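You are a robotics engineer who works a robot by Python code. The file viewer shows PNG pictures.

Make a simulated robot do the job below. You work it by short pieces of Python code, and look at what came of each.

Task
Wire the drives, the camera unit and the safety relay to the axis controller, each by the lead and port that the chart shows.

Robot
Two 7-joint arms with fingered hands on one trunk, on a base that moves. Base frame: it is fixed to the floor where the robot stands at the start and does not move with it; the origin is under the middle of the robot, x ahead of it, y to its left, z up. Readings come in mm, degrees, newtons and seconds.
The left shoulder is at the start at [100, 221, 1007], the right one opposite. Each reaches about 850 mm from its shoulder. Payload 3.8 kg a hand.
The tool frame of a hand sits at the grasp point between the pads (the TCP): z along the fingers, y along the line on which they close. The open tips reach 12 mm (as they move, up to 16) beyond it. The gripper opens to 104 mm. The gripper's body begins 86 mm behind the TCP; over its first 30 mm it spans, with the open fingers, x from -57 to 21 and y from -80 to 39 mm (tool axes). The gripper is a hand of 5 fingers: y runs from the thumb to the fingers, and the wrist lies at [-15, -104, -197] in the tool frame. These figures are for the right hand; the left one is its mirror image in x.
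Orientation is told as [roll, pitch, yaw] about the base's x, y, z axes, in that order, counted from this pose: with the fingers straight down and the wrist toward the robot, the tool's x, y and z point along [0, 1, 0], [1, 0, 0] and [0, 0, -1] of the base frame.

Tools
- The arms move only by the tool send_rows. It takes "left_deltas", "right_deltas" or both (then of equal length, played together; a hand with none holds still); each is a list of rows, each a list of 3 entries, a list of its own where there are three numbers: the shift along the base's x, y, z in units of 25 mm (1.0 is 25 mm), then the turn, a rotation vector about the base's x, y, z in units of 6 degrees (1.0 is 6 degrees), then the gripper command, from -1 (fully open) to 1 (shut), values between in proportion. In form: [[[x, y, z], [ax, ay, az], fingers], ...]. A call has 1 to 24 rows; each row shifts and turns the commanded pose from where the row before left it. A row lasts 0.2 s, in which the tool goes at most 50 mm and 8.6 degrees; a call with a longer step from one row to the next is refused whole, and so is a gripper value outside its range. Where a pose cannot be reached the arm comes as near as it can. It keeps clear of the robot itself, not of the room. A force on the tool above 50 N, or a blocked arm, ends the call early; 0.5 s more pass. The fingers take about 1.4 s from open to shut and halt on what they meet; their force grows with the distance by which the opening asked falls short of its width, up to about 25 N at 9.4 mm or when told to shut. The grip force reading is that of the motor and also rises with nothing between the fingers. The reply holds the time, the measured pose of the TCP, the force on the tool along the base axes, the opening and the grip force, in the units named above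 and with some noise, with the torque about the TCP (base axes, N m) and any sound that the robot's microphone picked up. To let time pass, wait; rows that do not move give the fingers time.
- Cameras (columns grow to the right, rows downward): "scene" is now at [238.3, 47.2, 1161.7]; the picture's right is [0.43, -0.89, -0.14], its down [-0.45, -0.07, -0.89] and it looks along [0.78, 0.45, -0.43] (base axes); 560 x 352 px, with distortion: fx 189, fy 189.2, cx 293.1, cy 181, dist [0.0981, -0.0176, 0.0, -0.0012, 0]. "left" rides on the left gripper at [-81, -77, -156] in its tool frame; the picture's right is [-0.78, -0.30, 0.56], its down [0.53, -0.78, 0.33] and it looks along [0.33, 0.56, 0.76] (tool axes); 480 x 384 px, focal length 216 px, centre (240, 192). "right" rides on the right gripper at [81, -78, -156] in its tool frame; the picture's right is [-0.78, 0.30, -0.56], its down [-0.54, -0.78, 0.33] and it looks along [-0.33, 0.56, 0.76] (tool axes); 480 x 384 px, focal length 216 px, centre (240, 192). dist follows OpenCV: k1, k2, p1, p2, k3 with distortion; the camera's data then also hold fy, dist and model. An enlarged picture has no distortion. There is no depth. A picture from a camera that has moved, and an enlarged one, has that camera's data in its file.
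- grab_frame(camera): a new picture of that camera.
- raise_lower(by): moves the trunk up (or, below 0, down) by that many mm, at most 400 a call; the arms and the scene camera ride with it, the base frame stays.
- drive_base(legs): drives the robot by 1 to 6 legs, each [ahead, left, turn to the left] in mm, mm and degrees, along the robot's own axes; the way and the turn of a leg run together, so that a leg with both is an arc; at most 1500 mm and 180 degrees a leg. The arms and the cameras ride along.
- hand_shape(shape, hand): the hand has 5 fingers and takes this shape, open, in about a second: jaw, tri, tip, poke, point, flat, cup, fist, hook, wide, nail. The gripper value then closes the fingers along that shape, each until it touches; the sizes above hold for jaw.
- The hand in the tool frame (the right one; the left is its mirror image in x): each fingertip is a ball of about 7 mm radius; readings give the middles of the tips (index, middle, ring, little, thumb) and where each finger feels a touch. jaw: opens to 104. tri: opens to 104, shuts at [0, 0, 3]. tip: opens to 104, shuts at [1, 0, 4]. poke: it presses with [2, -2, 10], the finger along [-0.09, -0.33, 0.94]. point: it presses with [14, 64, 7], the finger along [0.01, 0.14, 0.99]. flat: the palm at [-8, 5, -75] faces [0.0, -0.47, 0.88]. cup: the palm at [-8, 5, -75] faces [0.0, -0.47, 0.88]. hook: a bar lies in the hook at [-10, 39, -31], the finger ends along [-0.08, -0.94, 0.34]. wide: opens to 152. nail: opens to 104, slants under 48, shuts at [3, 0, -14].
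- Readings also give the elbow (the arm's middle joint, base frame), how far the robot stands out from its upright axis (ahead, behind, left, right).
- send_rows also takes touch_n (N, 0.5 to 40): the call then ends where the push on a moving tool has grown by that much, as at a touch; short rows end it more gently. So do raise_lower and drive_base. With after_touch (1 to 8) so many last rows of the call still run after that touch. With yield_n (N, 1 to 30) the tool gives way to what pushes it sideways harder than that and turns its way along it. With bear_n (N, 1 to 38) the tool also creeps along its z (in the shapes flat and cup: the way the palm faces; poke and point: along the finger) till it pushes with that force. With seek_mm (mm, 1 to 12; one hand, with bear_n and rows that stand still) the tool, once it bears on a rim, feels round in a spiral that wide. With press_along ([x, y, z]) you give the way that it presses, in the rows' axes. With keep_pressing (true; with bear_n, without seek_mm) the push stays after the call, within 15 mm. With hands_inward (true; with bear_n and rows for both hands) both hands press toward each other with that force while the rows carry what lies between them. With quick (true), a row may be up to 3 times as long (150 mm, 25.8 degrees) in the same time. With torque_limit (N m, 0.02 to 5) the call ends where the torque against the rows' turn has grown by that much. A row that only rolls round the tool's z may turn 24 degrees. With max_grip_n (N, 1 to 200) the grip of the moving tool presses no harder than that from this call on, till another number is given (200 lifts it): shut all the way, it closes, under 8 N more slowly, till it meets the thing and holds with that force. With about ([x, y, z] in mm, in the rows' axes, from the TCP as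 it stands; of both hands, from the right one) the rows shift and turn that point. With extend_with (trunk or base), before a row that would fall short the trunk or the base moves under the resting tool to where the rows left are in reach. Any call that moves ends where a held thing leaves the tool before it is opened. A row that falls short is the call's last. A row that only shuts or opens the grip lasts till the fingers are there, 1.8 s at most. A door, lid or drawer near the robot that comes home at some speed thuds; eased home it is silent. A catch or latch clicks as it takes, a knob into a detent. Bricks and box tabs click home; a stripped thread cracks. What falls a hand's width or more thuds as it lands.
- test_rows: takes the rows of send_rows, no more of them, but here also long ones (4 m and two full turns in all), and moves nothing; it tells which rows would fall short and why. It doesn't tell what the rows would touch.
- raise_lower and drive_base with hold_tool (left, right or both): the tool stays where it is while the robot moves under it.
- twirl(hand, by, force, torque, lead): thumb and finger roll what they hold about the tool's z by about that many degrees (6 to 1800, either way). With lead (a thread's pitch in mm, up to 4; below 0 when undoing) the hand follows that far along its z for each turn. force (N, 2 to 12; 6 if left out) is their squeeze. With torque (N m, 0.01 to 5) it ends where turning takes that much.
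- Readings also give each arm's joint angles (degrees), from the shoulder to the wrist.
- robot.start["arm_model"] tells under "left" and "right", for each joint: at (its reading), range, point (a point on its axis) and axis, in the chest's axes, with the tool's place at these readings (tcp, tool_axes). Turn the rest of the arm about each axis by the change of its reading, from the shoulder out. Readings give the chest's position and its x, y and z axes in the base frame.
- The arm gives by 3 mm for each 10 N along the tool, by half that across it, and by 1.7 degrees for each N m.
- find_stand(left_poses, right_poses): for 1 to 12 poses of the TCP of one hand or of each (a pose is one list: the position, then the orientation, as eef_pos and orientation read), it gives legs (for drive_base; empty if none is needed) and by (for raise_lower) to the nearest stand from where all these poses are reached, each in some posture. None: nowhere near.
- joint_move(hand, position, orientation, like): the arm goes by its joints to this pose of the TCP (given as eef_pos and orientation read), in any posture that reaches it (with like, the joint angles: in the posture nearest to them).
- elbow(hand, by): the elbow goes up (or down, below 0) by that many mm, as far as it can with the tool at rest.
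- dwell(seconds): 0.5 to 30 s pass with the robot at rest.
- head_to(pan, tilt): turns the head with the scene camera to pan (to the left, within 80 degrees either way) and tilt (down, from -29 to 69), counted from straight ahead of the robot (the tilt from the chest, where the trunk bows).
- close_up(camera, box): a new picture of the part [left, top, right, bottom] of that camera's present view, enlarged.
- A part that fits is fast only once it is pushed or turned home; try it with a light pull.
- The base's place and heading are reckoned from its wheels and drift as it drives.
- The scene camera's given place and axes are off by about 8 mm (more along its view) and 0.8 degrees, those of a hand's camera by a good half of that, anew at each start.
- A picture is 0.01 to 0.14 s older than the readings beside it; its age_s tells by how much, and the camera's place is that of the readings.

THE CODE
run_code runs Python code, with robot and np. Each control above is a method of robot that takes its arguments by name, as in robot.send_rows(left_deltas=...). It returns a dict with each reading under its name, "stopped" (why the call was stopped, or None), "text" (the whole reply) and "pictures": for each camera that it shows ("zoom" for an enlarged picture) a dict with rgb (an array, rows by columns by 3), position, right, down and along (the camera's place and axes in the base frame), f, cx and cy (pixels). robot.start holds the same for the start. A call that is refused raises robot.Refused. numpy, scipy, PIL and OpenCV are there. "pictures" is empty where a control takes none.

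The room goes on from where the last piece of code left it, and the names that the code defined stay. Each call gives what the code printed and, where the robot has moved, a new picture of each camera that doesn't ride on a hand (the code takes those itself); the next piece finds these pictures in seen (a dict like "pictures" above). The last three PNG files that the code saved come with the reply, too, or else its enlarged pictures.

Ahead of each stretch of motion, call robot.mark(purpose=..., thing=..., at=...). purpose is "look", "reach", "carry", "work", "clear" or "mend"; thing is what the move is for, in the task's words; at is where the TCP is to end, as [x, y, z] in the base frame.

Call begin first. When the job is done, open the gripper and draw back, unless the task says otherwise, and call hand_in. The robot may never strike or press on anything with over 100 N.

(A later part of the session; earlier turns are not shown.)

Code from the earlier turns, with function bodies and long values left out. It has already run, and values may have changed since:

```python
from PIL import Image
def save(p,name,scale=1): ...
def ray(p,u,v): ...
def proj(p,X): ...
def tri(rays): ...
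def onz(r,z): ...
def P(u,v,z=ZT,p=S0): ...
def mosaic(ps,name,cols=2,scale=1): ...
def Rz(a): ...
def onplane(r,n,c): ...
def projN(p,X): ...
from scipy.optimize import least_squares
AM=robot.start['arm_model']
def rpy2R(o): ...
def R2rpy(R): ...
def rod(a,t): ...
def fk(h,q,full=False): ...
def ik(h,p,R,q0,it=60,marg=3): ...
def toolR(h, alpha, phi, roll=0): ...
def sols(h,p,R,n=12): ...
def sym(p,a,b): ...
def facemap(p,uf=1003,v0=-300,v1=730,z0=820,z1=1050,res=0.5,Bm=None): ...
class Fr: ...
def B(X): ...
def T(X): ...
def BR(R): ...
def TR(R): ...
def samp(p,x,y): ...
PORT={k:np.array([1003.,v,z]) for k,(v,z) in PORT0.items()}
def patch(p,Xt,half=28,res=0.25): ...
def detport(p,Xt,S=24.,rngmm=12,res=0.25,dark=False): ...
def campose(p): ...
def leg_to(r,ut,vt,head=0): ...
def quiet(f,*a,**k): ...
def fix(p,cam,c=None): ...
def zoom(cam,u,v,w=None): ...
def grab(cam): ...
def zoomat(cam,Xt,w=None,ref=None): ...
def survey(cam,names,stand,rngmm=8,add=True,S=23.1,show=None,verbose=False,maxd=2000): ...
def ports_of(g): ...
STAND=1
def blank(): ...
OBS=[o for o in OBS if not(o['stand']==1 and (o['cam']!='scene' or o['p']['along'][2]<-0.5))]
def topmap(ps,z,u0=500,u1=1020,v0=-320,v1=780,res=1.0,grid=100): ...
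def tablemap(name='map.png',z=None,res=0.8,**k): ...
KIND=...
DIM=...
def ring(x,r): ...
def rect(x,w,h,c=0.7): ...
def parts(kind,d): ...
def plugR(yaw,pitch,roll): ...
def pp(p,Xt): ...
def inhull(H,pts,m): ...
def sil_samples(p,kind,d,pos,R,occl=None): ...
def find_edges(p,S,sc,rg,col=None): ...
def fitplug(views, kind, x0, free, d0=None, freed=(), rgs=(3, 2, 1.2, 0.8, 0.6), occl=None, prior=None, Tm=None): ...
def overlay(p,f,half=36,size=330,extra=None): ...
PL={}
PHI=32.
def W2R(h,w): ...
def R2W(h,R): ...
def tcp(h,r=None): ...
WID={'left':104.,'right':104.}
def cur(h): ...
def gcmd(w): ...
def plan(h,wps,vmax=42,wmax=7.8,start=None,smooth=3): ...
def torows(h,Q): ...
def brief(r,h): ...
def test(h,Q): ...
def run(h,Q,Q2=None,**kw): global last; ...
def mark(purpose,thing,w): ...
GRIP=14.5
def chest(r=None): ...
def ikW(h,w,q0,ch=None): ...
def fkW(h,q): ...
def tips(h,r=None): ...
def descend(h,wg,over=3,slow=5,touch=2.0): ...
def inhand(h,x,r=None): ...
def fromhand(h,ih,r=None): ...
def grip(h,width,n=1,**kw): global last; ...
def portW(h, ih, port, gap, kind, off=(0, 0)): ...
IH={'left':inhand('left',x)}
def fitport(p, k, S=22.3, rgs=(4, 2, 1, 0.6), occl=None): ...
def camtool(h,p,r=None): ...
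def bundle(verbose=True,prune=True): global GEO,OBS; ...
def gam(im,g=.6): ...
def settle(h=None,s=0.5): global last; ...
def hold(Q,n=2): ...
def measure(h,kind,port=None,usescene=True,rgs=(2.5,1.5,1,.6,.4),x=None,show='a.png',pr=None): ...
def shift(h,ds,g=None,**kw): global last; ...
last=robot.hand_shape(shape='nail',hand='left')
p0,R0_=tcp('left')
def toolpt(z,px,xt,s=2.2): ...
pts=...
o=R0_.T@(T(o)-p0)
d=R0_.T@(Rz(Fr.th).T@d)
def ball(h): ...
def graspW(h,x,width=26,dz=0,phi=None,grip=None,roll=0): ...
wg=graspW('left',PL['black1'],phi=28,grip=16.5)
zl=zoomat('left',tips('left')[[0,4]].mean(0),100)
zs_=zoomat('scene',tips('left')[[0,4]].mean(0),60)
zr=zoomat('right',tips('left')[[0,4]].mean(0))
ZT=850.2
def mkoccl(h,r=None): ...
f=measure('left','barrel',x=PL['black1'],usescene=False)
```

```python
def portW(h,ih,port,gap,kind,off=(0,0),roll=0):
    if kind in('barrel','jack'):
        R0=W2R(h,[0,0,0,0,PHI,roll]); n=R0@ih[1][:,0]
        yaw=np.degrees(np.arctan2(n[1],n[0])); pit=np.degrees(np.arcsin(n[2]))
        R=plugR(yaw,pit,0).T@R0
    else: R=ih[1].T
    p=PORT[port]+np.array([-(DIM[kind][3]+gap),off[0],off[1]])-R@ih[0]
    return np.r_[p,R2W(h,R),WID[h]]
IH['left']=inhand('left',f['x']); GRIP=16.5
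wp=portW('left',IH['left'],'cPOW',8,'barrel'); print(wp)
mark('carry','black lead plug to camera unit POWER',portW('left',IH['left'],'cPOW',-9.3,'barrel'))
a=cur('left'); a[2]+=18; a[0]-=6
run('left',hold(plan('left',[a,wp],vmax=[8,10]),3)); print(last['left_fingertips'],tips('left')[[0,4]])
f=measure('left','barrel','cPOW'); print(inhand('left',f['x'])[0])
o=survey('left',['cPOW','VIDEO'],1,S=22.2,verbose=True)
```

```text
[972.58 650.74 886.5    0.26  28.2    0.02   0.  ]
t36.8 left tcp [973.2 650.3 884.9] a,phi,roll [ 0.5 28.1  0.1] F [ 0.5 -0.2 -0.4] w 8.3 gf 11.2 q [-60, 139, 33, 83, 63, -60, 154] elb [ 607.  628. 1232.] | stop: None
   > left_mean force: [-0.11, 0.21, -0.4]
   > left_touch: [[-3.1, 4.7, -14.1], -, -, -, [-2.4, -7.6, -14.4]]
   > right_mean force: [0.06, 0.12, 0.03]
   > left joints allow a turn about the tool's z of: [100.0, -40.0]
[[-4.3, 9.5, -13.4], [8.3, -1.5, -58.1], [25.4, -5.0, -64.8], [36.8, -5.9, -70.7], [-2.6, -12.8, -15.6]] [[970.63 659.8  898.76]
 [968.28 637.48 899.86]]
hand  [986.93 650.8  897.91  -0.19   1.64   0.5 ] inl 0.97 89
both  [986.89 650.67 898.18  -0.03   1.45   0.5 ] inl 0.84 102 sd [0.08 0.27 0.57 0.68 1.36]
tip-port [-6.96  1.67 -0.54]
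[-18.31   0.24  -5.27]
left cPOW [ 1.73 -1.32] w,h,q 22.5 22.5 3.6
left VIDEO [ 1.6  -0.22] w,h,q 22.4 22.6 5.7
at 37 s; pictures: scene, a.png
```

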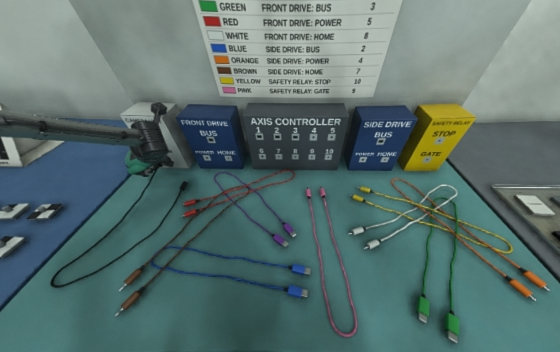

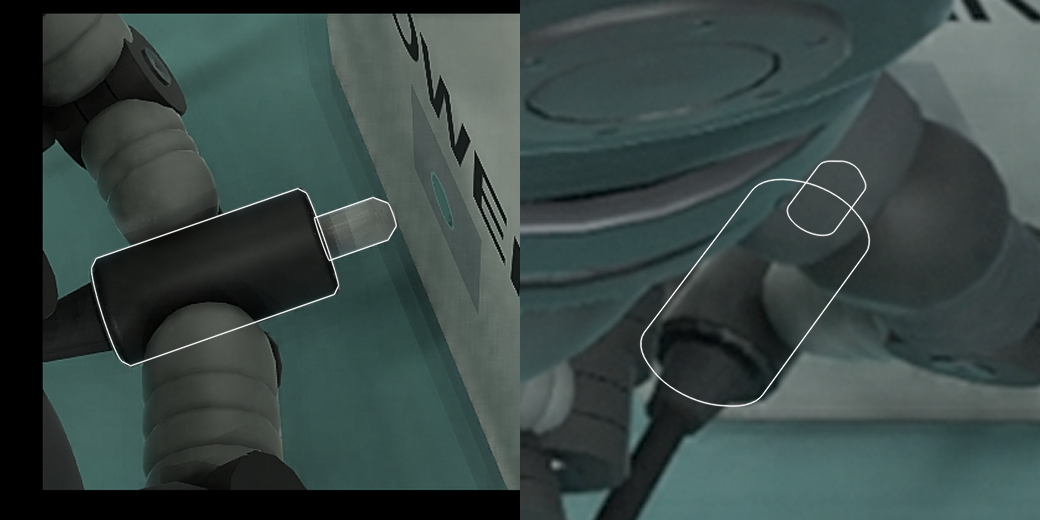

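```python
FULL=set()
def localize(cam,near=None,maxd=330,sd=1.3,verbose=True,rngmm=8):
    names=[k for k in PORT if k not in FULL]
    if near is not None: names=sorted(names,key=lambda k:np.linalg.norm(PORT[k]-near))[:6]
    o=survey(cam,names,STAND,S=22.3,add=False,maxd=maxd if cam!='scene' else 2000,rngmm=rngmm)
    if not o:
        print(cam,'no port seen'); return np.zeros(3),o
    def res(dl):
        e=[]
        for k,ob in o.items():
            org,d=ray(fix(ob['p'],cam),*ob['px']); org=T(org)+dl; d=Rz(Fr.th).T@d; w=PORT[k]-org
            e+=list((w-d*(w@d))/0.12)
        return np.r_[e,dl/sd]
    s=least_squares(res,np.zeros(3),loss='soft_l1',f_scale=2)
    if verbose: print(cam,'local shift',s.x,list(o),'res %.2f'%(np.abs(res(s.x)[:-3]).max()*.12))
    return s.x,o
def moved(p,dl): q=dict(p); q['position']=p['position']+Rz(Fr.th)@dl; return q
def measure(h,kind,port=None,usescene=True,rgs=(2.5,1.5,1,.6,.4),x=None,show='a.png',zsd=1.0,rngmm=8):
    x=fromhand(h,IH[h]) if x is None else np.array(x,float); n=plugR(*x[3:])[:,0]
    zh=zoomat(h,x[:3]+n*2,90); zs_=zoomat('scene',x[:3],70); oc=mkoccl(h); dh=np.zeros(3); ds=np.zeros(3)
    if port:
        dh,oh=localize(h,PORT[port],rngmm=rngmm); ds,_=localize('scene',PORT[port])
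    zs_=moved(zs_,ds-dh)     # all in the hand's reckoning
    free=[0,1,2,3,4] if kind in('jack','barrel') else [0,1,2,3,4,5]
    prior=lambda xx,dd:np.r_[(xx[4]-x[4])/3,(xx[5]-x[5])/3,((xx[:3]-plugR(*xx[3:])[:,0]*GRIP)-(x[:3]-n*GRIP))[2]/zsd]
    f=fitplug([zh],kind,x,free,rgs=rgs,occl=oc,prior=prior); print('hand ',f['x'],'inl %.2f'%f['inl'],f['n']); f['xh']=f['x']
    if usescene:
        xh=f['x']; f=fitplug([zh,zs_],kind,f['x'],free,rgs=(1.5,1.,.7,.5,.4),occl=oc,prior=prior); print('both ',f['x'],'inl %.2f'%f['inl'],f['n']); f['xh']=xh
    if port:
        f['tip']=f['x'][:3]+dh+plugR(*f['x'][3:])[:,0]*DIM[kind][3]-PORT[port]; print('TIP-PORT',f['tip'],'front',(f['x'][0]+dh[0]-1003).round(2))
    f['dh']=dh
    ims=[gam(overlay(zh,f,size=480,half=32),.8),gam(overlay(zs_,f,size=480,half=32),.7)]
    if show: mosaic(ims,show,2)
    f['ims']=ims; f['views']=(zh,zs_)
    return f
OBS=OBS[:-2]
f=measure('left','barrel','cPOW')
```

```text
left local shift [ 0.34 -0.73 -0.7 ] ['cPOW', 'VIDEO'] res 0.03
scene local shift [ 0.26  0.08 -0.34] ['fPOW', 'fBUS', 'fHOME', '6'] res 0.05
hand  [986.91 650.8  897.9   -0.04   1.32   0.5 ] inl 0.97 88
both  [986.9  650.64 898.25   0.22   0.82   0.5 ] inl 0.96 98
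TIP-PORT [-6.61  0.95 -1.28] front -15.76
at 37 s; pictures: a.png
```

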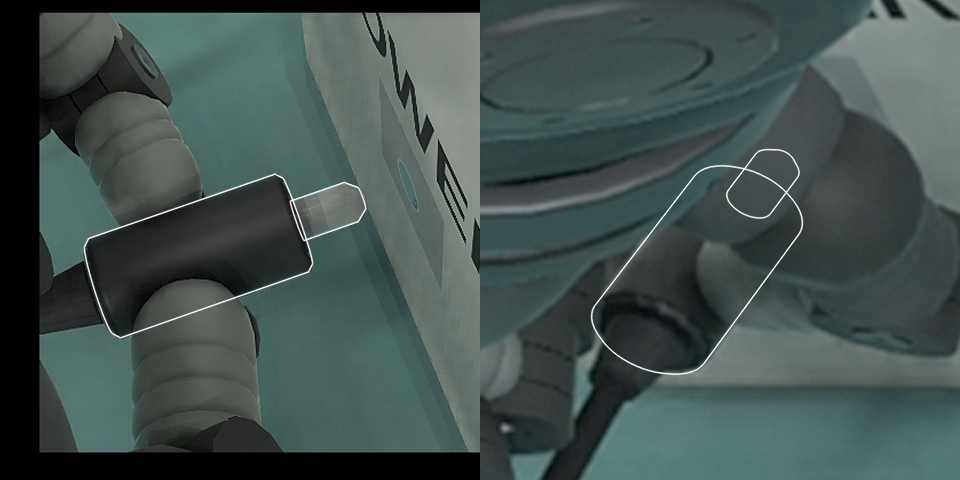

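```python
IH['left']=inhand('left',f['x'])
mark('work','black lead plug into camera unit POWER',portW('left',IH['left'],'cPOW',-9.3,'barrel'))
shift('left',[[1.8,-0.5,0.6],[1.8,-0.45,0.6],[1.2,0,0]]+[[1.,0,0]]*12,touch_n=3)
settle('left')
f=measure('left','barrel','cPOW'); print(last['left_fingertips'],inhand('left',f['x'])[0])
```

```text
t39.6 left tcp [983.3 650.7 886.9] a,phi,roll [ 0.5 28.1  0.1] F [-2.1  0.1 -0.1] w 8.1 gf 21.7 q [-61, 140, 34, 80, 64, -60, 153] elb [ 611.  622. 1235.] | stop: stopped in row 11 (left hand): the force on the tool changed by as much as was asked; the commanded pose now lies on the row's line, as far along as the tool got
   > left_touch: [[-3.8, 6.2, -11.9], -, -, -, [-3.2, -8.2, -13.0]]
   > left joints allow a turn about the tool's z of: [100.0, -30.0]
   > stopped in row 11 (left hand): the force on the tool changed by as much as was asked; the commanded pose now lies on the row's line, as far along as the tool got
t40.1 left tcp [983.1 651.4 886.5] a,phi,roll [ 0.5 28.1  0. ] F [-1.3 -0.1  0. ] w 8.0 gf 10.8 q [-61, 140, 34, 80, 64, -60, 153] elb [ 608.  622. 1232.] | stop: None
   > left_mean force: [-1.89, 0.91, -0.61]
   > left_touch: [[-4.6, 5.9, -12.6], -, -, -, [-3.2, -8.4, -14.0]]
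   > right_mean force: [-0.23, 0.46, -0.25]
left local shift [0.78 0.67 0.63] ['cPOW', 'VIDEO'] res 0.03
scene local shift [ 0.24  0.21 -0.29] ['fPOW', 'fBUS', 'fHOME', '6'] res 0.07
hand  [996.54 651.97 899.97   1.28   1.37   0.4 ] inl 0.63 52
both  [996.61 652.31 899.63   1.8    2.68   0.4 ] inl 0.50 70
TIP-PORT [3.53 4.26 1.73] front -5.61
[[-5.5, 9.3, -13.1], [7.8, -1.5, -59.4], [26.2, -4.3, -66.7], [36.9, -4.9, -71.2], [-2.0, -13.2, -16.1]] [-18.11   0.78  -5.21]
at 40 s; pictures: scene, a.png
```

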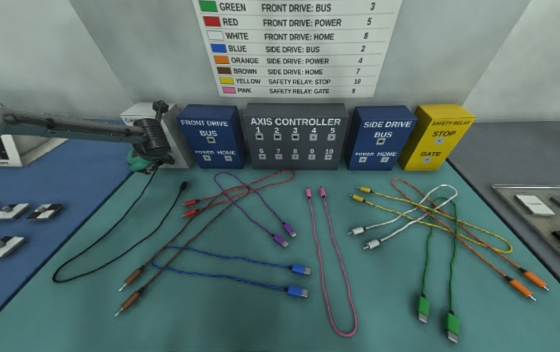

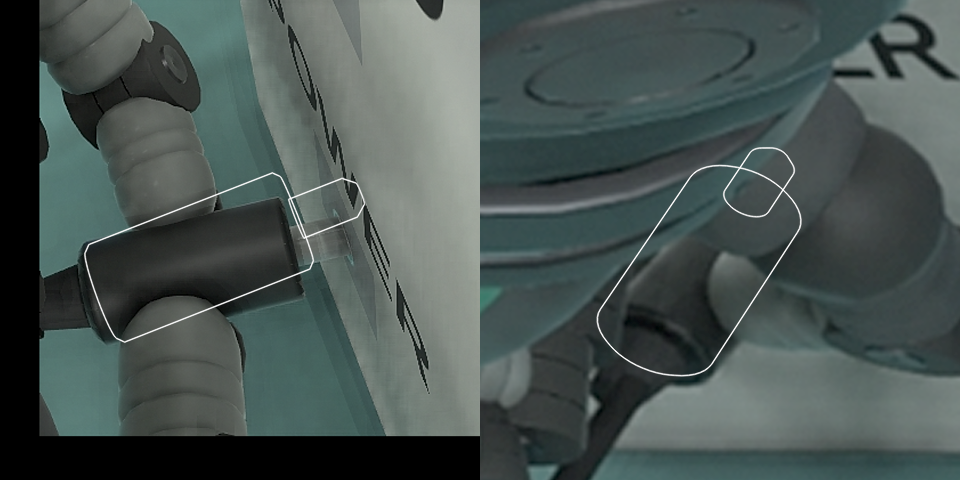

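```python
_sil=sil_samples
def sil_samples(p,kind,d,pos,R,occl=None):
    S,sc=_sil(p,kind,d,pos,R,occl)
    if len(S)==0: return S,sc
    ps=parts(kind,d); al=np.concatenate(ps[:2]); of=(S[:,0]*len(ps[0])).astype(int)
    X=pos+(al[S[:,1].astype(int)+of]*(1-S[:,3:4])+al[S[:,2].astype(int)+of]*S[:,3:4])@R.T
    return S[(X[:,0]<1001.3)|(S[:,0]==0)],sc
x=fromhand('left',IH['left']); x[:2]+=[-1.5,-3]; x[3]=-10
f=measure('left','barrel','cPOW',x=x); print(inhand('left',f['x'])[0], tips('left')[[0,4]])
save({'rgb':gam(zoomat('left',PORT['cPOW']-[12,0,0],60)['rgb'],.8)},'b.png',1.8)
```

```text
left local shift [ 0.94 -0.22  0.  ] ['VIDEO'] res 0.01
scene local shift [ 0.14  0.18 -0.23] ['fPOW', 'fBUS', 'fHOME', '6'] res 0.05
hand  [994.83 649.58 899.12  -1.97   0.32   0.4 ] inl 0.89 63
both  [994.9  649.46 899.34  -2.27   1.     0.4 ] inl 0.92 77
TIP-PORT [ 1.98 -0.13  0.55] front -7.16
[-16.44  -2.05  -5.78] [[981.71 660.7  900.65]
 [977.39 638.17 901.64]]
at 40 s; pictures: a.png, b.png
```

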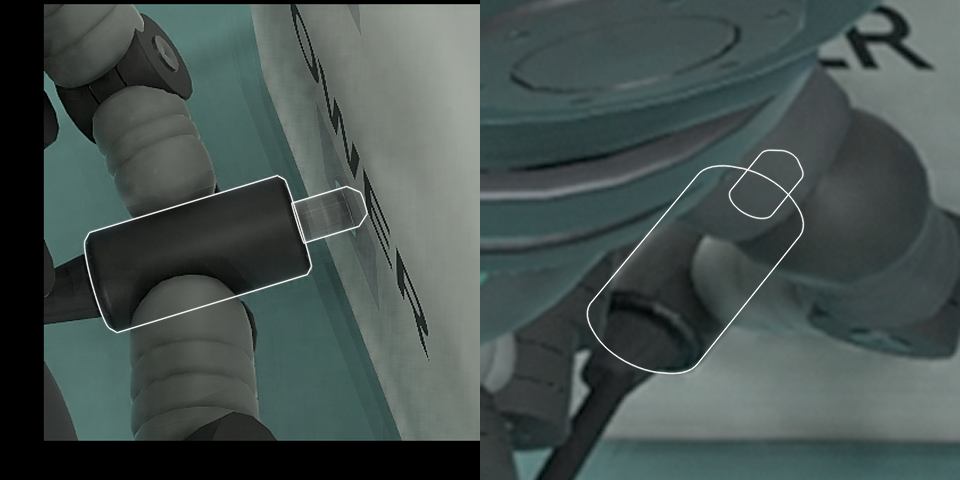

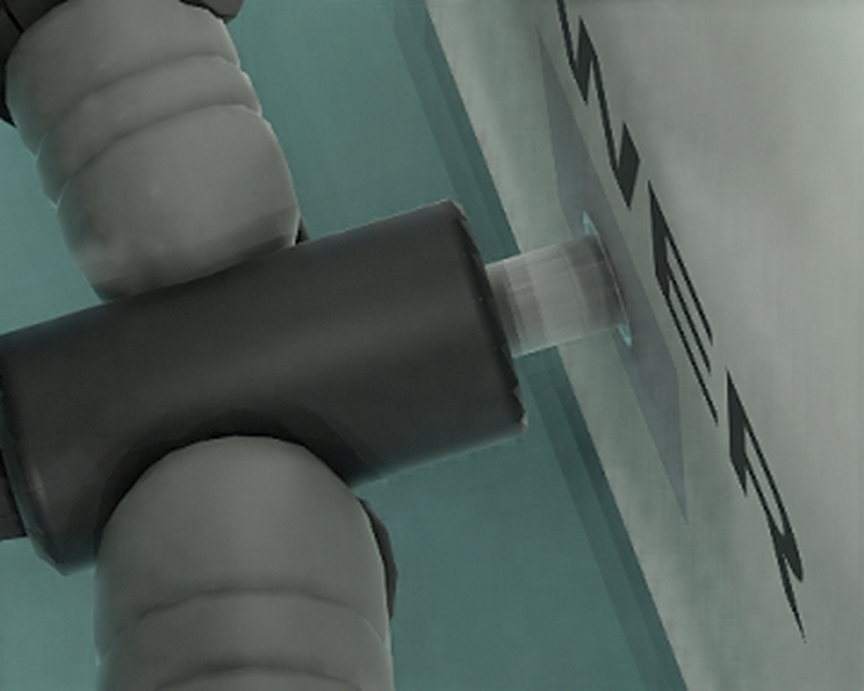

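```python
IH['left']=inhand('left',f['x'])
shift('left',[[0.5,-0.8,0],[0.7,-0.7,0]]+[[1.,0,0]]*10,touch_n=8)
settle('left')
f=measure('left','barrel','cPOW',rgs=(4,2.5,1.5,1,.6,.4)); print(last['left_fingertips'],inhand('left',f['x'])[0])
```

```text
t42.9 left tcp [986.3 650.  885.9] a,phi,roll [ 0.5 28.2  0.1] F [-3.2  0.8 -0.3] w 8.1 gf 25.0 q [-62, 141, 34, 79, 65, -59, 152] elb [ 615.  620. 1229.] | stop: stopped in row 10 (left hand): the force on the tool changed by as much as was asked; the commanded pose now lies on the row's line, as far along as the tool got
   > left_touch: [[-4.5, 6.1, -12.0], -, -, -, [-4.2, -7.1, -12.7]]
   > left joints allow a turn about the tool's z of: [100.0, -30.0]
   > stopped in row 10 (left hand): the force on the tool changed by as much as was asked; the commanded pose now lies on the row's line, as far along as the tool got
t43.4 left tcp [986.2 649.9 886.1] a,phi,roll [ 0.4 28.2  0.1] F [-3.9  0.8 -1.6] w 8.1 gf 24.6 q [-62, 141, 34, 79, 65, -60, 152] elb [ 615.  620. 1229.] | stop: None
   > left_mean force: [-3.86, -0.79, -0.43]
   > left_touch: [[-4.1, 5.6, -12.6], -, -, -, [-3.5, -7.1, -13.1]]
   > right_mean force: [0.11, 0.15, 0.14]
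left local shift [0.45 1.02 0.5 ] ['cPOW', 'VIDEO'] res 0.04
scene local shift [ 0.18 -0.09 -0.16] ['fPOW', 'fBUS', 'fHOME', '6'] res 0.03
hand  [997.86 647.51 898.61   1.44   0.9    0.5 ] inl 0.89 54
both  [997.83 647.83 898.27   1.76   0.96   0.5 ] inl 0.92 71
TIP-PORT [ 4.43  0.13 -0.03] front -4.72
[[-3.4, 9.8, -14.4], [7.8, -1.9, -58.1], [26.2, -4.3, -66.7], [36.9, -4.9, -71.2], [-3.6, -11.8, -15.3]] [-16.    -2.16  -5.24]
at 43 s; pictures: scene, a.png
```

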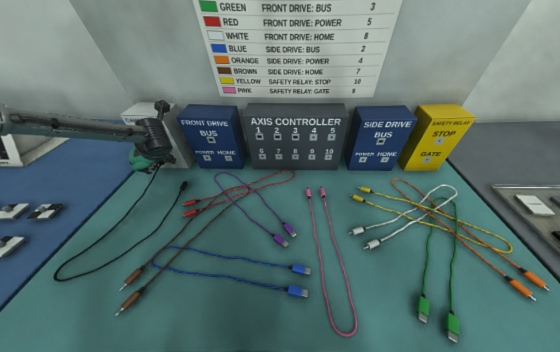

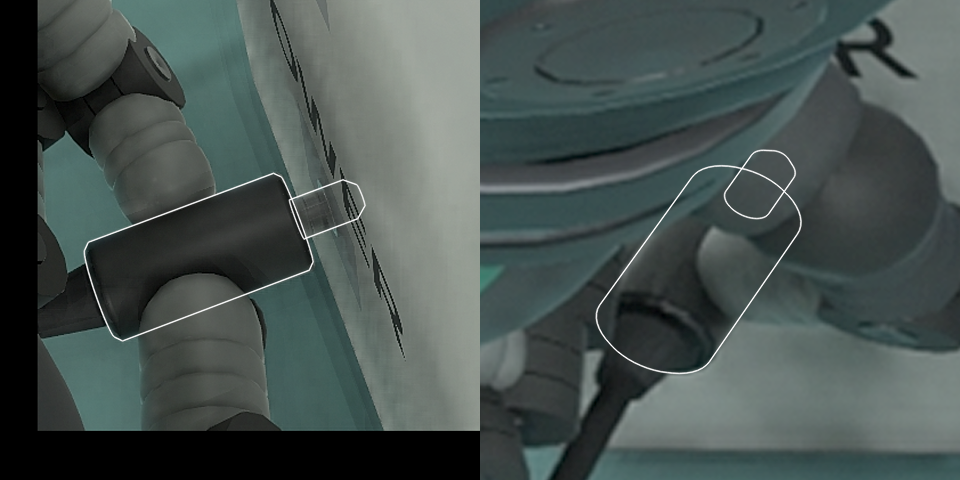

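```python
IH['left']=inhand('left',f['x'])
UD=lambda:(Rz(Fr.th)@np.array([1.,0,0])).tolist()
shift('left',[[0,0,0]]*6,bear_n=16,press_along=UD())
settle('left')
f=measure('left','barrel','cPOW',rgs=(4,2.5,1.5,1,.6,.4)); print(last['left_fingertips'],inhand('left',f['x'])[0])
```

```text
t44.9 left tcp [991.6 651.2 885.6] a,phi,roll [ 0.7 28.3  0.1] F [-9.7  0.7 -0.3] w 8.1 gf 25.4 q [-63, 142, 35, 77, 66, -59, 151] elb [ 620.  616. 1229.] | stop: None
   > left_mean force: [-8.84, -2.45, -0.44]
   > left_touch: [[-3.5, 5.9, -12.6], -, -, -, [-3.3, -6.4, -13.0]]
   > right_mean force: [-0.11, 0.11, 0.07]
   > left joints allow a turn about the tool's z of: [90.0, -20.0]
   > heard: snap
t45.4 left tcp [991.8 651.1 885.6] a,phi,roll [ 0.6 28.3  0.1] F [-8.4  2.2 -0.9] w 8.1 gf 25.8 q [-63, 142, 35, 77, 66, -59, 151] elb [ 620.  616. 1229.] | stop: None
   > left_mean force: [-8.71, -1.7, -0.08]
   > left_touch: [[-4.1, 5.4, -11.9], -, -, -, [-3.2, -6.8, -13.0]]
   > right_mean force: [-0.3, 0.18, -0.17]
left no port seen
scene local shift [ 0.24  0.08 -0.33] ['fPOW', 'fBUS', 'fHOME', '6'] res 0.05
hand  [1003.57  649.26  897.67   -1.63    0.75    0.5 ] inl 0.98 43
both  [1003.48  649.12  898.01   -1.16   -0.14    0.5 ] inl 0.83 54
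TIP-PORT [ 9.63 -0.06 -0.97] front 0.48
[[-3.4, 9.8, -14.4], [7.8, -1.9, -58.1], [26.2, -4.3, -66.7], [36.9, -4.9, -71.2], [-0.8, -11.9, -16.3]] [-16.19  -2.07  -5.38]
at 45 s; pictures: scene, a.png
```

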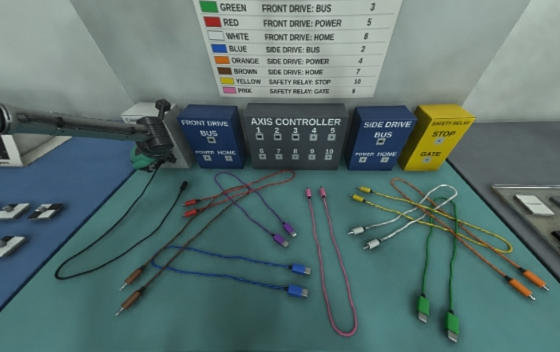

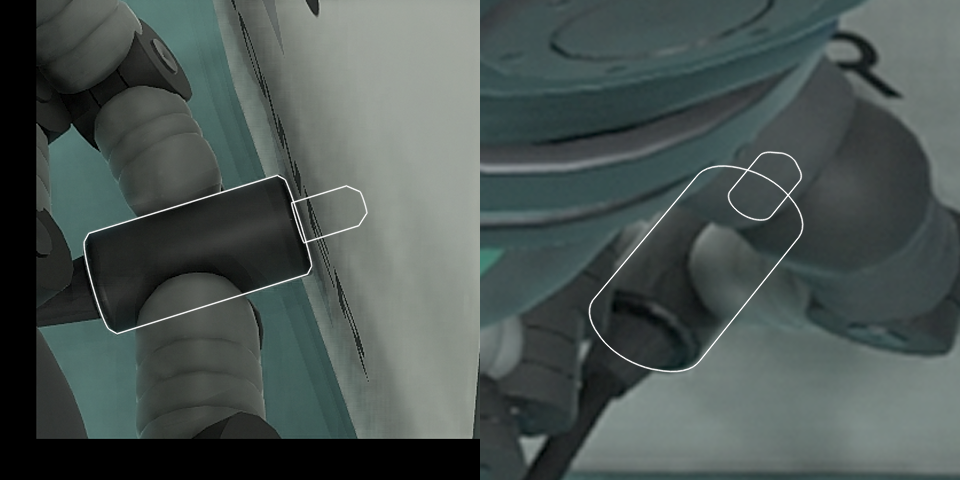

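```python
IH['left']=inhand('left',f['x'])
shift('left',[[0,0,0]]*6,bear_n=2.5,press_along=(-np.array(UD())).tolist())
f=measure('left','barrel',None,rgs=(4,2.5,1.5,1,.6,.4),usescene=False)
```

```text
t47.1 left tcp [988.8 650.1 886. ] a,phi,roll [ 0.5 28.2  0. ] F [ 3.4  2.2 -1. ] w 8.1 gf 24.8 q [-62, 141, 34, 79, 65, -59, 152] elb [ 615.  618. 1230.] | stop: None
   > left_mean force: [0.17, 1.93, -0.2]
   > left_touch: [[-4.4, 4.5, -9.7], -, -, -, [-3.9, -8.1, -12.9]]
   > right_mean force: [0.18, -0.04, 0.3]
   > left joints allow a turn about the tool's z of: [100.0, -30.0]
hand  [1001.94  649.04  898.34    3.72   -0.65    0.4 ] inl 0.96 46
at 47 s; pictures: scene, a.png
```

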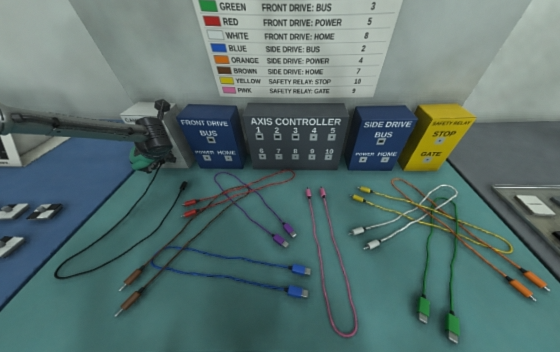

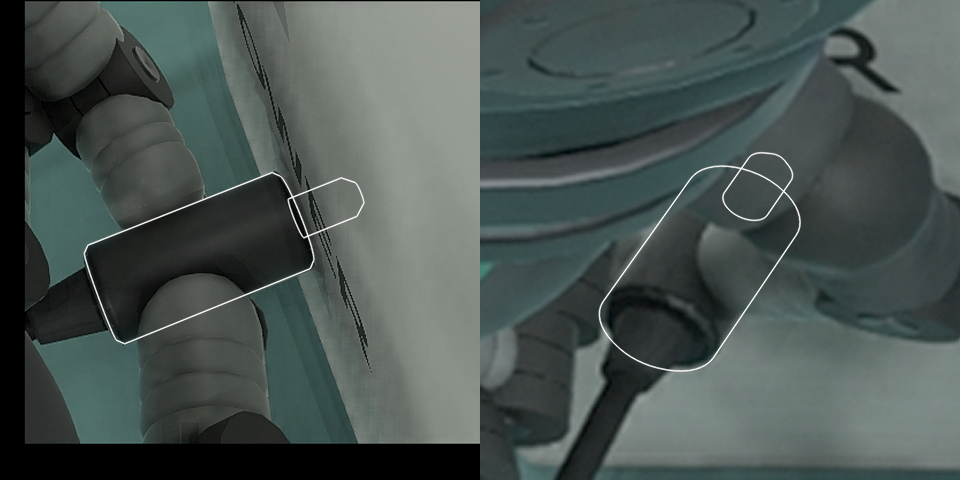

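```python
PHI=28.; GRIP=16.; FULL.add('cPOW')
mark('clear','black lead plug',cur('left')[:3]+[-25,0,25])
grip('left',27)
a=cur('left'); a[2]+=24; a[0]-=12
PL['black2']=np.array([919.5,574.3,857,-8,0,0])
wh=graspW('left',PL['black2'],dz=32); b=wh.copy(); b[2]+=22; b[0]+=10;b[1]+=15
mark('reach','second black lead plug',graspW('left',PL['black2']))
run('left',hold(plan('left',[a,b,wh],vmax=[12,25,16]),3))
def lookplug(h,name,x=None,rgs=(4,3,2,1.2,.8,.5),show='a.png',freez=False,scene=True):
    kind=KIND[name[:-1]]; x=PL[name] if x is None else np.array(x,float); oc=mkoccl(h)
    zh=zoomat(h,x[:3]-plugR(*x[3:])[:,0]*8,90); f=fitplug([zh],kind,x,[0,1,3],rgs=rgs,occl=oc); print(name,'hand',f['x'][:4],'inl %.2f'%f['inl'],f['n'])
    zs_=zoomat('scene',x[:3],70)
    if scene:
        f2=fitplug([zs_],kind,f['x'],[0,1,3],rgs=(2.5,2,1.2,.8),occl=oc); print(name,'scene',f2['x'][:4],'inl %.2f'%f2['inl'],f2['n'])
    if show: mosaic([gam(overlay(zh,f,size=480,half=50),.8),gam(overlay(zs_,f,size=480,half=60),.8)],show,2)
    PL[name]=f['x']; return f
lookplug('left','black2')
print(list(survey('left',[k for k in PORT if k not in FULL],1,S=22.3,verbose=True,maxd=400)))
save({'rgb':gam(zoomat('left',PORT['cPOW']-[12,0,0],80)['rgb'],.8)},'b.png',1.3)
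```

```text
t48.7 left tcp [986.7 649.5 886.9] a,phi,roll [ 0.5 28.2  0. ] F [-0.1  0.9 -0.4] w 26.6 gf 0.1 q [-62, 141, 34, 79, 65, -59, 152] elb [ 617.  616. 1228.] | stop: None
   > left_mean force: [0.76, 1.15, 0.12]
   > right_mean force: [0.17, -0.08, -0.03]
   > left joints allow a turn about the tool's z of: [100.0, -30.0]
t51.4 left tcp [910.  575.6 878.2] a,phi,roll [-8.  28.1  0.2] F [-0.2  0.3 -0.1] w 26.6 gf 0.0 q [-54, 135, 31, 106, 52, -66, 164] elb [ 586.  642. 1251.] | stop: None
   > left_mean force: [-0.15, -0.23, -0.27]
   > right_mean force: [-0.15, 0.34, -0.09]
   > left joints allow a turn about the tool's z of: [100.0, -30.0]
black2 hand [920.21 574.96 857.     2.97] inl 0.72 78
black2 scene [921.49 573.39 857.     2.1 ] inl 0.68 56
left VIDEO [ 1.62 -0.43] w,h,q 22.3 22.5 6.2
left fPOW [ 1.22 -0.69] w,h,q 22.4 22.3 17.5
['VIDEO', 'fPOW']
at 51 s; pictures: scene, a.png, b.png
```

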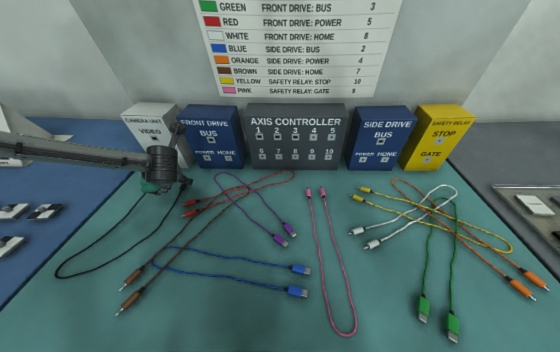

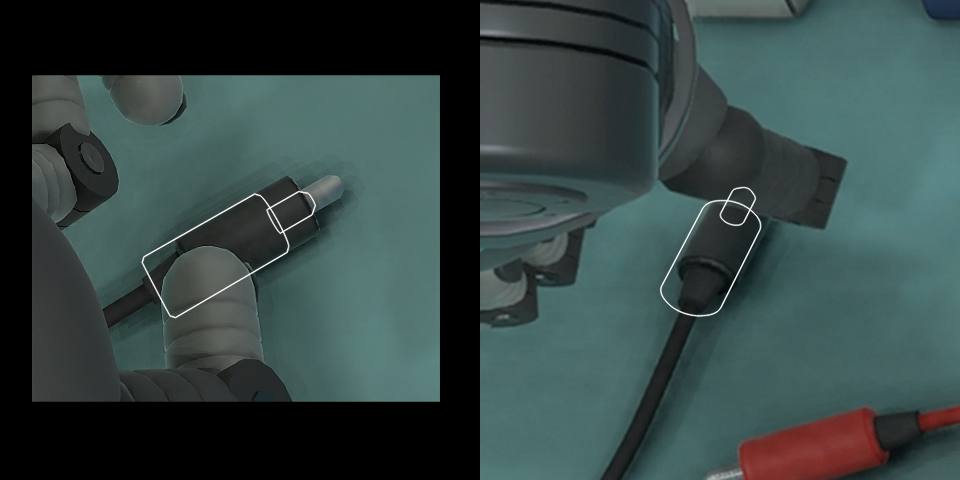

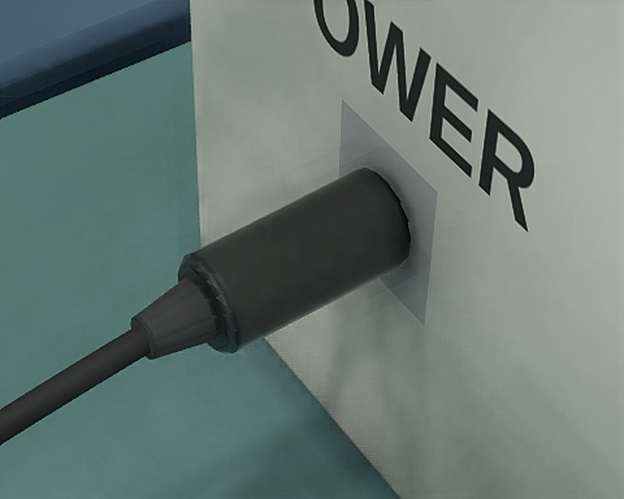

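```python
def multifit(views,kind,x,free,occl=None,offs=(-12,-6,0,6,12),lats=(0,),yaws=(0,),rgs=(4,2.5,1.5,1,.6),prior=None):
    best=None; R=plugR(*x[3:])
    for a in offs:
      for b in lats:
        for c in yaws:
            x0=np.array(x,float); x0[:3]+=R[:,0]*a+R[:,1]*b; x0[3]+=c
            try: f=fitplug(views,kind,x0,free,rgs=rgs,occl=occl,prior=prior)
            except Exception as e: continue
            s=f['inl']*f['n']-(1-f['inl'])*f['n']
            if best is None or s>best[0]: best=(s,f)
    return best[1]
def lookplug(h,name,x=None,show='a.png',**kw):
    kind=KIND[name[:-1]]; x=PL[name] if x is None else np.array(x,float); oc=mkoccl(h)
    zh=zoomat(h,x[:3]-plugR(*x[3:])[:,0]*8,90); f=multifit([zh],kind,x,[0,1,3],occl=oc,**kw); print(name,'hand',f['x'][:4],'inl %.2f'%f['inl'],f['n'])
    zs_=zoomat('scene',x[:3],70)
    if show: mosaic([gam(overlay(zh,f,size=420,half=45),.8),gam(overlay(zs_,f,size=420,half=70),.8)],show,2)
    PL[name]=f['x']; return f
def sceneplug(name,x=None,show='s.png',**kw):
    kind=KIND[name[:-1]]; x=PL[name] if x is None else np.array([x[0],x[1],ZT+7,x[2],0,0],float)
    z=zoomat('scene',x[:3]); kw.setdefault('lats',(-5,0,5)); kw.setdefault('offs',(-8,0,8))
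    f=multifit([z],kind,x,[0,1,3],**kw); print(name,'scene',f['x'][:4],'inl %.2f'%f['inl'],f['n'])
    f['im']=gam(overlay(z,f,size=420,half=70),.8)
    if show: Image.fromarray(f['im']).save(show)
    PL[name]=f['x']; return f
f=lookplug('left','black2')
```

```text
black2 hand [927.45 575.39 857.     3.11] inl 0.95 108
at 51 s; pictures: a.png
```

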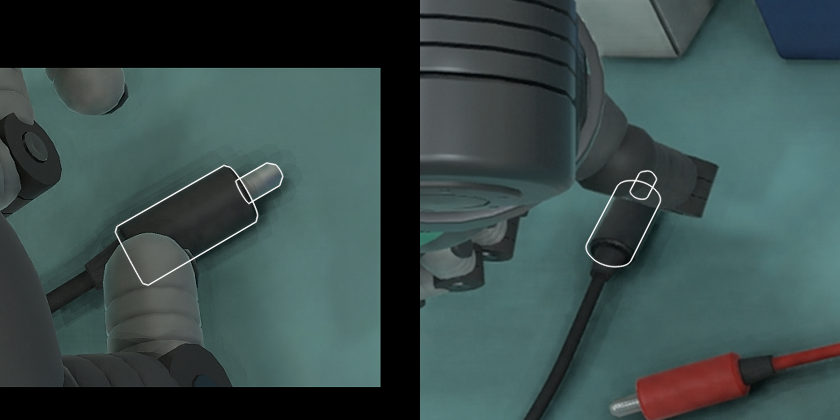

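```python
def pick(h,name,roll=0,width=26,phi=None,grip_at=None,over=3.5):
    kind=KIND[name[:-1]]; x=PL[name]
    wg=graspW(h,x,width=width,roll=roll,phi=phi,grip=grip_at); c=cur(h); wg[3]+=360*np.round((c[3]-wg[3])/360)
    a=wg.copy(); a[2]+=min(17,max(c[2]-wg[2]-4,4)); b=wg.copy(); b[2]+=3
    Q=plan(h,[a,b],vmax=[7,5],wmax=4,smooth=2); n=int(round(3+over)); ex=np.repeat(b[None],n,0); ex[:,2]-=np.arange(1,n+1)
    run(h,np.r_[Q,ex],touch_n=2.5)
    tz=tips(h)[[0,4],2]; print('ball heights',tz-ZT)
    if not last['stopped'] or tz.mean()-ZT>11.5:
        print('NOT as expected: not closing'); settle(h); return lookplug(h,name,offs=(0,))
    return close(h,name)
def close(h,name):
    kind=KIND[name[:-1]]; x=PL[name]
    grip(h,0,n=4,bear_n=3,press_along=[0,0,-1]); settle(h)
    print('ball heights',tips(h)[[0,4],2]-ZT)
    f=measure(h,kind,x=x,usescene=False,zsd=0.5); IH[h]=inhand(h,f['x']); print('in hand',IH[h][0],'yaw rel',((f['x'][3]-cur(h)[3]+180)%360-180).round(1))
    return f
f=pick('left','black2')
```

```text
t54.7 left tcp [915.4 575.2 843.8] a,phi,roll [ 3.1 27.8  0.2] F [-0.2 -0.3  1.2] w 26.6 gf 0.0 q [-64, 140, 38, 97, 57, -72, 171] elb [ 612.  620. 1222.] | stop: stopped in row 13 (left hand): the force on the tool changed by as much as was asked; the commanded pose now lies on the row's line, as far along as the tool got
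   > left_touch: [[1.5, 16.2, -8.0], [12.5, 1.0, -24.0], -, -, -]
   > left joints allow a turn about the tool's z of: [130.0, 0.0]
   > stopped in row 13 (left hand): the force on the tool changed by as much as was asked; the commanded pose now lies on the row's line, as far along as the tool got
ball heights [6.95 8.04]
t56.4 left tcp [915.1 574.9 843.1] a,phi,roll [ 3.1 27.9  0.2] F [-0.   0.5  1.9] w 8.9 gf 11.3 q [-64, 140, 38, 97, 57, -72, 171] elb [ 614.  622. 1216.] | stop: None
   > left_mean force: [0.24, 0.34, 1.93]
   > left_touch: [[-3.0, 6.3, -14.3], -, -, -, [-1.8, -7.5, -14.0]]
   > right_mean force: [-0.17, 0.08, -0.06]
   > left joints allow a turn about the tool's z of: [130.0, 0.0]
t56.9 left tcp [915.2 574.9 842.8] a,phi,roll [ 3.1 27.8  0.2] F [0.4 0.8 1.7] w 9.0 gf 11.6 q [-64, 140, 38, 97, 57, -72, 171] elb [ 614.  622. 1216.] | stop: None
   > left_mean force: [0.19, -0.35, 1.67]
   > left_touch: [[-4.4, 5.2, -14.4], -, -, -, [-2.9, -7.3, -14.5]]
   > right_mean force: [0.16, 0.42, 0.02]
ball heights [7.08 7.93]
hand  [926.16 573.66 857.02   1.39   0.22   0.  ] inl 0.96 82
in hand [-16.27  -1.83  -7.51] yaw rel -1.7
at 57 s; pictures: scene, a.png
```

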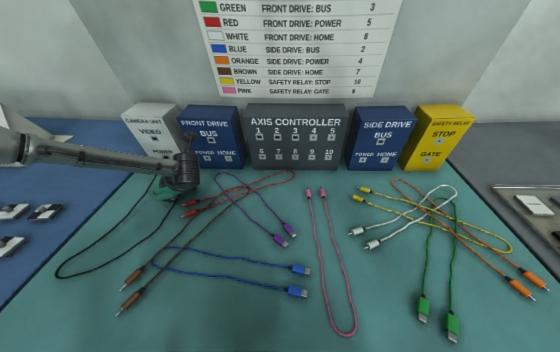

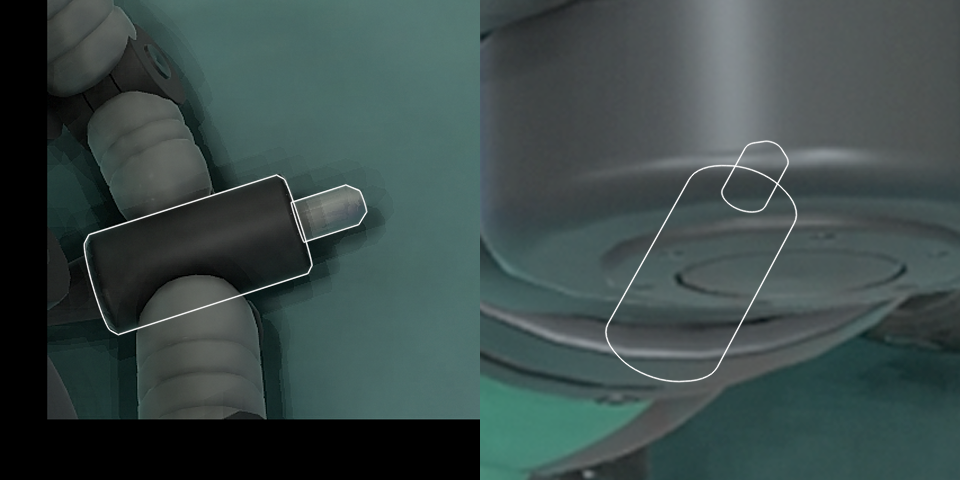

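```python
def carryplan(h,name,port,gap=9,top=140,vias=(),roll=0,back=25,dalpha=0):
    kind=KIND[name[:-1]]; wp=portW(h,IH[h],port,gap,kind,roll=roll); c=cur(h); wp[3]+=dalpha
    a=c.copy(); a[2]+=20
    zt=max(c[2]+top,wp[2]+30); b=c+(wp-c)*0.15; b[2]=zt; b[0]=min(b[0],wp[0]-back)
    d=c+(wp-c)*0.9; d[2]=zt-(zt-wp[2])*0.25; d[0]=min(d[0],wp[0]-back)
    e=wp.copy(); e[0]-=14; e[2]+=6
    W=[a,b]+list(vias)+[d,e,wp]
    return plan(h,W,vmax=[8,28]+[34]*len(vias)+[34,24,8])
Q=carryplan('left','black2','6'); print(len(Q)); print(Q[-1]); t=test('left',Q)
def simq(h,Q,q0=None):
    q=np.array(last[h+'_joint angles']) if q0 is None else q0
    for i,w in enumerate(Q):
        q,e=ikW(h,w,q)
        if i%4==0 or i==len(Q)-1: print(i,q.round(0),'err %.1f'%e,'elbow',fkW(h,q)[2][3].round(0))
    return q
simq('left',Q); blank()
```

```text
20
[973.85 335.51 894.77   1.67  27.58   0.01   0.  ]
left hand would fall short: row 11, 12, 13, 14, 15, 16, 17, 18 (row 11: joint 1, 2 at its end (1 is at the shoulder); short by 9.0 mm and 0.0 degrees; another posture of the arm reaches the last pose; with extend_with the robot looks for a place from which the rows are in reach)
left fingertips at the last pose, as now bent (base frame): [[772.0, 645.0, 909.0], [749.0, 622.0, 943.0], [733.0, 613.0, 941.0], [720.0, 608.0, 940.0], [780.0, 623.0, 911.0]]
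0 [-63. 141.  36.  96.  59. -70. 169.] err 6.6 elbow [ 616.  618. 1227.]
4 [-61. 138.  40. 100.  59. -75. 168.] err 0.3 elbow [ 606.  629. 1234.]
8 [-52. 140.  45. 102.  68. -83. 161.] err 0.0 elbow [ 599.  618. 1273.]
12 [-63. 144.  62. 102.  64. -89. 165.] err 38.1 elbow [ 626.  598. 1241.]
16 [-63. 144.  57. 105.  63. -74. 169.] err 92.8 elbow [ 626.  600. 1239.]
19 [-63. 144.  55. 104.  62. -70. 169.] err 103.6 elbow [ 626.  600. 1238.]
at 57 s; pictures: scene, n.png
```

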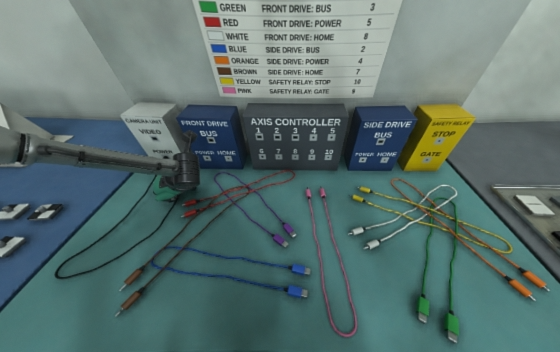

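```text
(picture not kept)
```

```python
def swivel_sols(h,w,n=60,seed=0,ch=None):
    rg=np.random.default_rng(seed); lo,hi=np.array(AM[h]['range']).T; out=[]
    for k in range(n):
        q0=lo+(hi-lo)*rg.random(7); q0[0]=rg.uniform(-10,120);q0[1]=rg.uniform(0,80);q0[2]=rg.uniform(-110,60); q0[3]=80
        q,e=ikW(h,w,q0,ch)
        if e<1: out.append(q)
    return out
HP=np.array([[0,0,0],[0,50,-30],[0,-55,-15],[50,30,-50],[-81,-77,-170],[0,40,-100]],float)
def jpath(h,q0,q1,verbose=False):
    P=[];umax=0;zmin=1e9;ez=1e9
    for s in np.linspace(0,1,21):
        p,R,pt=fkW(h,q0+(q1-q0)*s); pts=p+(HP*([1,1,1] if h=='left' else [-1,1,1]))@R.T; P.append(p)
        low=pts[pts[:,2]<1075]; umax=max(umax,low[:,0].max() if len(low) else 0); zmin=min(zmin,pts[:,2].min()); ez=min(ez,pt[3][2])
        if verbose and int(round(s*20))%2==0: print(p.round(0),R2W(h,R).round(0),'elbow',pt[3].round(0))
    P=np.array(P); d=P[-1]-P[0]; t=np.clip((P-P[0])@d/(d@d),0,1); dev=np.linalg.norm(P-P[0]-t[:,None]*d,axis=1).max()
    return dev,umax,zmin,ez,np.linalg.norm(np.diff(P,axis=0),axis=1).sum()
c=cur('left')
for st in ([870,590,990],[820,620,1000]):
    w0=c.copy(); w0[:3]=st; q0=simq('left',plan('left',[w0])[[0,-1]])
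    for en in ([900,340,990],[860,400,1000]):
        w1=Q[-1].copy(); w1[:3]=en
        ss=[(jpath('left',q0,q),q) for q in swivel_sols('left',w1,40)]
        ss.sort(key=lambda a:a[0][0])
        for a,q in ss[:4]: print(st,en,np.round(a),q.round(0))
blank()
```

```text
0 [-63. 141.  36.  96.  59. -70. 169.] err 6.6 elbow [ 616.  618. 1227.]
1 [-37. 127.  34. 115.  65. -83. 159.] err 0.0 elbow [ 534.  669. 1286.]
[870, 590, 990] [900, 340, 990] [ 140.  948.  906. 1073.  800.] [ 113.   20. -110.   95. -110.  105.   -9.]
[870, 590, 990] [900, 340, 990] [ 144.  951.  908. 1074.  839.] [ 117.   18. -114.   95. -106.  101.   -8.]
[870, 590, 990] [900, 340, 990] [ 157.  953.  909. 1075.  875.] [ 120.   17. -118.   95. -103.   98.   -7.]
[870, 590, 990] [900, 340, 990] [ 199.  970.  911. 1076.  997.] [ 129.   11. -129.   95.  -92.   89.   -6.]
[870, 590, 990] [860, 400, 1000] [ 141.  929.  923. 1101.  741.] [ 117.   33. -111.  111. -111.  106.   -7.]
[870, 590, 990] [860, 400, 1000] [ 144.  932.  924. 1101.  750.] [ 118.   33. -113.  111. -110.  105.   -7.]
[870, 590, 990] [860, 400, 1000] [ 146.  932.  924. 1102.  754.] [ 119.   33. -113.  111. -109.  105.   -7.]
[870, 590, 990] [860, 400, 1000] [ 205.  937.  928. 1103.  919.] [ 135.   24. -130.  111.  -97.   90.   -3.]
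0 [-63. 141.  36.  96.  59. -70. 169.] err 6.6 elbow [ 616.  618. 1227.]
1 [-25. 114.  26. 125.  59. -88. 155.] err 0.0 elbow [ 475.  707. 1264.]
[820, 620, 1000] [900, 340, 990] [ 131.  900.  868. 1062.  601.] [ 104.   22.  -99.   95.   61. -112.  168.]
[820, 620, 1000] [900, 340, 990] [ 131.  900.  868. 1062.  601.] [ 104.   22. -100.   95.   61. -112.  168.]
[820, 620, 1000] [900, 340, 990] [ 131.  900.  868. 1062.  601.] [ 105.   22. -100.   95.   62. -111.  168.]
[820, 620, 1000] [900, 340, 990] [ 156.  947.  912. 1068.  816.] [ 113.   20. -110.   95. -110.  105.   -9.]
[820, 620, 1000] [860, 400, 1000] [ 170.  917.  928. 1095.  782.] [ 117.   33. -111.  111. -111.  106.   -7.]
[820, 620, 1000] [860, 400, 1000] [ 173.  917.  929. 1096.  790.] [ 118.   33. -113.  111. -110.  105.   -7.]
[820, 620, 1000] [860, 400, 1000] [ 175.  917.  929. 1096.  793.] [ 119.   33. -113.  111. -109.  105.   -7.]
[820, 620, 1000] [860, 400, 1000] [ 238.  930.  929. 1096.  935.] [ 135.   24. -130.  111.  -97.   90.   -3.]
at 57 s; pictures: n.png
```

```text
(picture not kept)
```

```python
def track(h,w0,w1,q,n=8):
    for s in np.linspace(0,1,n+1)[1:]: q,e=ikW(h,w0+(w1-w0)*s,q)
    return q,e
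c=cur('left'); qc=np.array(last['left_joint angles']); out=[]
for st in ([840,620,980],[800,620,980],[780,650,960],[760,620,960],[800,660,960],[740,660,960],[760,580,980]):
    w0=c.copy(); w0[:3]=st; q0,e=track('left',c,w0,qc); print(st,q0.round(0),round(e,1))
    for en in ([800,520,980],[820,450,980],[860,400,980],[780,600,980],[900,350,980]):
        w1=c.copy(); w1[:3]=en
        for j1,j2,j3 in((20,60,-10),(40,45,-30),(60,45,-60),(80,35,-75),(0,70,10),(40,25,-30)):
            q,e=ikW('left',w1,[j1,j2,j3,115,30,-100,140])
            if e<1 and q[1]<80 and q[5]<0:
                a=jpath('left',q0,q); tot=a[4]+np.linalg.norm(np.array(st)-c[:3])+np.linalg.norm(np.array(en)-[950,335,920])
                out.append((tot,st,en,np.round(a),q.round(0)))
out.sort(key=lambda a:a[0])
for o in out[:25]: print(round(o[0]),*o[1:])
blank()
```

```text
[840, 620, 980] [-37. 114.  35. 121.  56. -87. 155.] 0.0
[800, 620, 980] [-33. 105.  33. 129.  52. -93. 154.] 0.1
[780, 650, 960] [-29.  93.  28. 131.  42. -94. 146.] 0.3
[760, 620, 960] [-34.  94.  32. 137.  43. -98. 152.] 0.2
[800, 660, 960] [-31.  97.  28. 127.  45. -90. 147.] 0.2
[740, 660, 960] [ -31.   75.   33.  139.   32. -100.  134.] 0.2
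[760, 580, 980] [ -38.  104.   39.  139.   52. -101.  160.] 0.0
594 [780, 650, 960] [780, 600, 980] [  15.  780.  960. 1128.   79.] [  55.   79.  -50.  134.   40. -109.  145.]
597 [760, 620, 960] [780, 600, 980] [  24.  780.  960. 1128.   77.] [  55.   79.  -50.  134.   40. -109.  145.]
598 [780, 650, 960] [780, 600, 980] [  18.  780.  960. 1108.   84.] [  41.   76.  -36.  134.   36. -111.  142.]
600 [780, 650, 960] [780, 600, 980] [  19.  780.  960. 1099.   86.] [  37.   74.  -31.  134.   35. -112.  140.]
600 [780, 650, 960] [780, 600, 980] [  19.  780.  960. 1099.   86.] [  37.   74.  -31.  134.   35. -112.  140.]
600 [780, 650, 960] [780, 600, 980] [  19.  780.  960. 1099.   86.] [  37.   74.  -31.  134.   35. -112.  140.]
602 [760, 620, 960] [780, 600, 980] [  27.  780.  960. 1108.   82.] [  41.   76.  -36.  134.   36. -111.  142.]
605 [760, 620, 960] [780, 600, 980] [  29.  780.  960. 1099.   85.] [  37.   74.  -31.  134.   35. -112.  140.]
605 [760, 620, 960] [780, 600, 980] [  29.  780.  960. 1099.   85.] [  37.   74.  -31.  134.   35. -112.  140.]
605 [760, 620, 960] [780, 600, 980] [  29.  780.  960. 1099.   85.] [  37.   74.  -31.  134.   35. -112.  140.]
618 [800, 660, 960] [780, 600, 980] [  31.  800.  960. 1129.  112.] [  55.   79.  -50.  134.   40. -109.  145.]
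619 [800, 660, 960] [780, 600, 980] [  32.  800.  960. 1108.  114.] [  41.   76.  -36.  134.   36. -111.  142.]
621 [800, 660, 960] [780, 600, 980] [  33.  800.  960. 1099.  115.] [  37.   74.  -31.  134.   35. -112.  140.]
621 [800, 660, 960] [780, 600, 980] [  33.  800.  960. 1099.  115.] [  37.   74.  -31.  134.   35. -112.  140.]
621 [800, 660, 960] [780, 600, 980] [  33.  800.  960. 1099.  115.] [  37.   74.  -31.  134.   35. -112.  140.]
626 [740, 660, 960] [780, 600, 980] [  10.  780.  958. 1089.   78.] [  37.   74.  -31.  134.   35. -112.  140.]
626 [740, 660, 960] [780, 600, 980] [  10.  780.  958. 1089.   78.] [  37.   74.  -31.  134.   35. -112.  140.]
626 [740, 660, 960] [780, 600, 980] [  10.  780.  958. 1089.   78.] [  37.   74.  -31.  134.   35. -112.  140.]
627 [740, 660, 960] [780, 600, 980] [  11.  780.  958. 1092.   80.] [  41.   76.  -36.  134.   36. -111.  142.]
633 [760, 620, 960] [800, 520, 980] [  38.  800.  932. 1110.  188.] [ 100.   64.  -97.  131.   50. -112.  162.]
633 [760, 620, 960] [800, 520, 980] [  38.  800.  932. 1110.  188.] [ 100.   64.  -97.  130.   51. -112.  162.]
633 [760, 620, 960] [800, 520, 980] [  38.  800.  932. 1110.  188.] [ 100.   64.  -97.  130.   51. -112.  162.]
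633 [760, 620, 960] [800, 520, 980] [  38.  800.  932. 1110.  188.] [ 100.   64.  -97.  130.   51. -112.  162.]
634 [760, 620, 960] [800, 520, 980] [  38.  800.  932. 1110.  188.] [ 100.   64.  -97.  130.   51. -112.  162.]
634 [760, 620, 960] [800, 520, 980] [  38.  800.  932. 1110.  189.] [ 100.   64.  -97.  130.   51. -112.  162.]
at 57 s; pictures: n.png
```

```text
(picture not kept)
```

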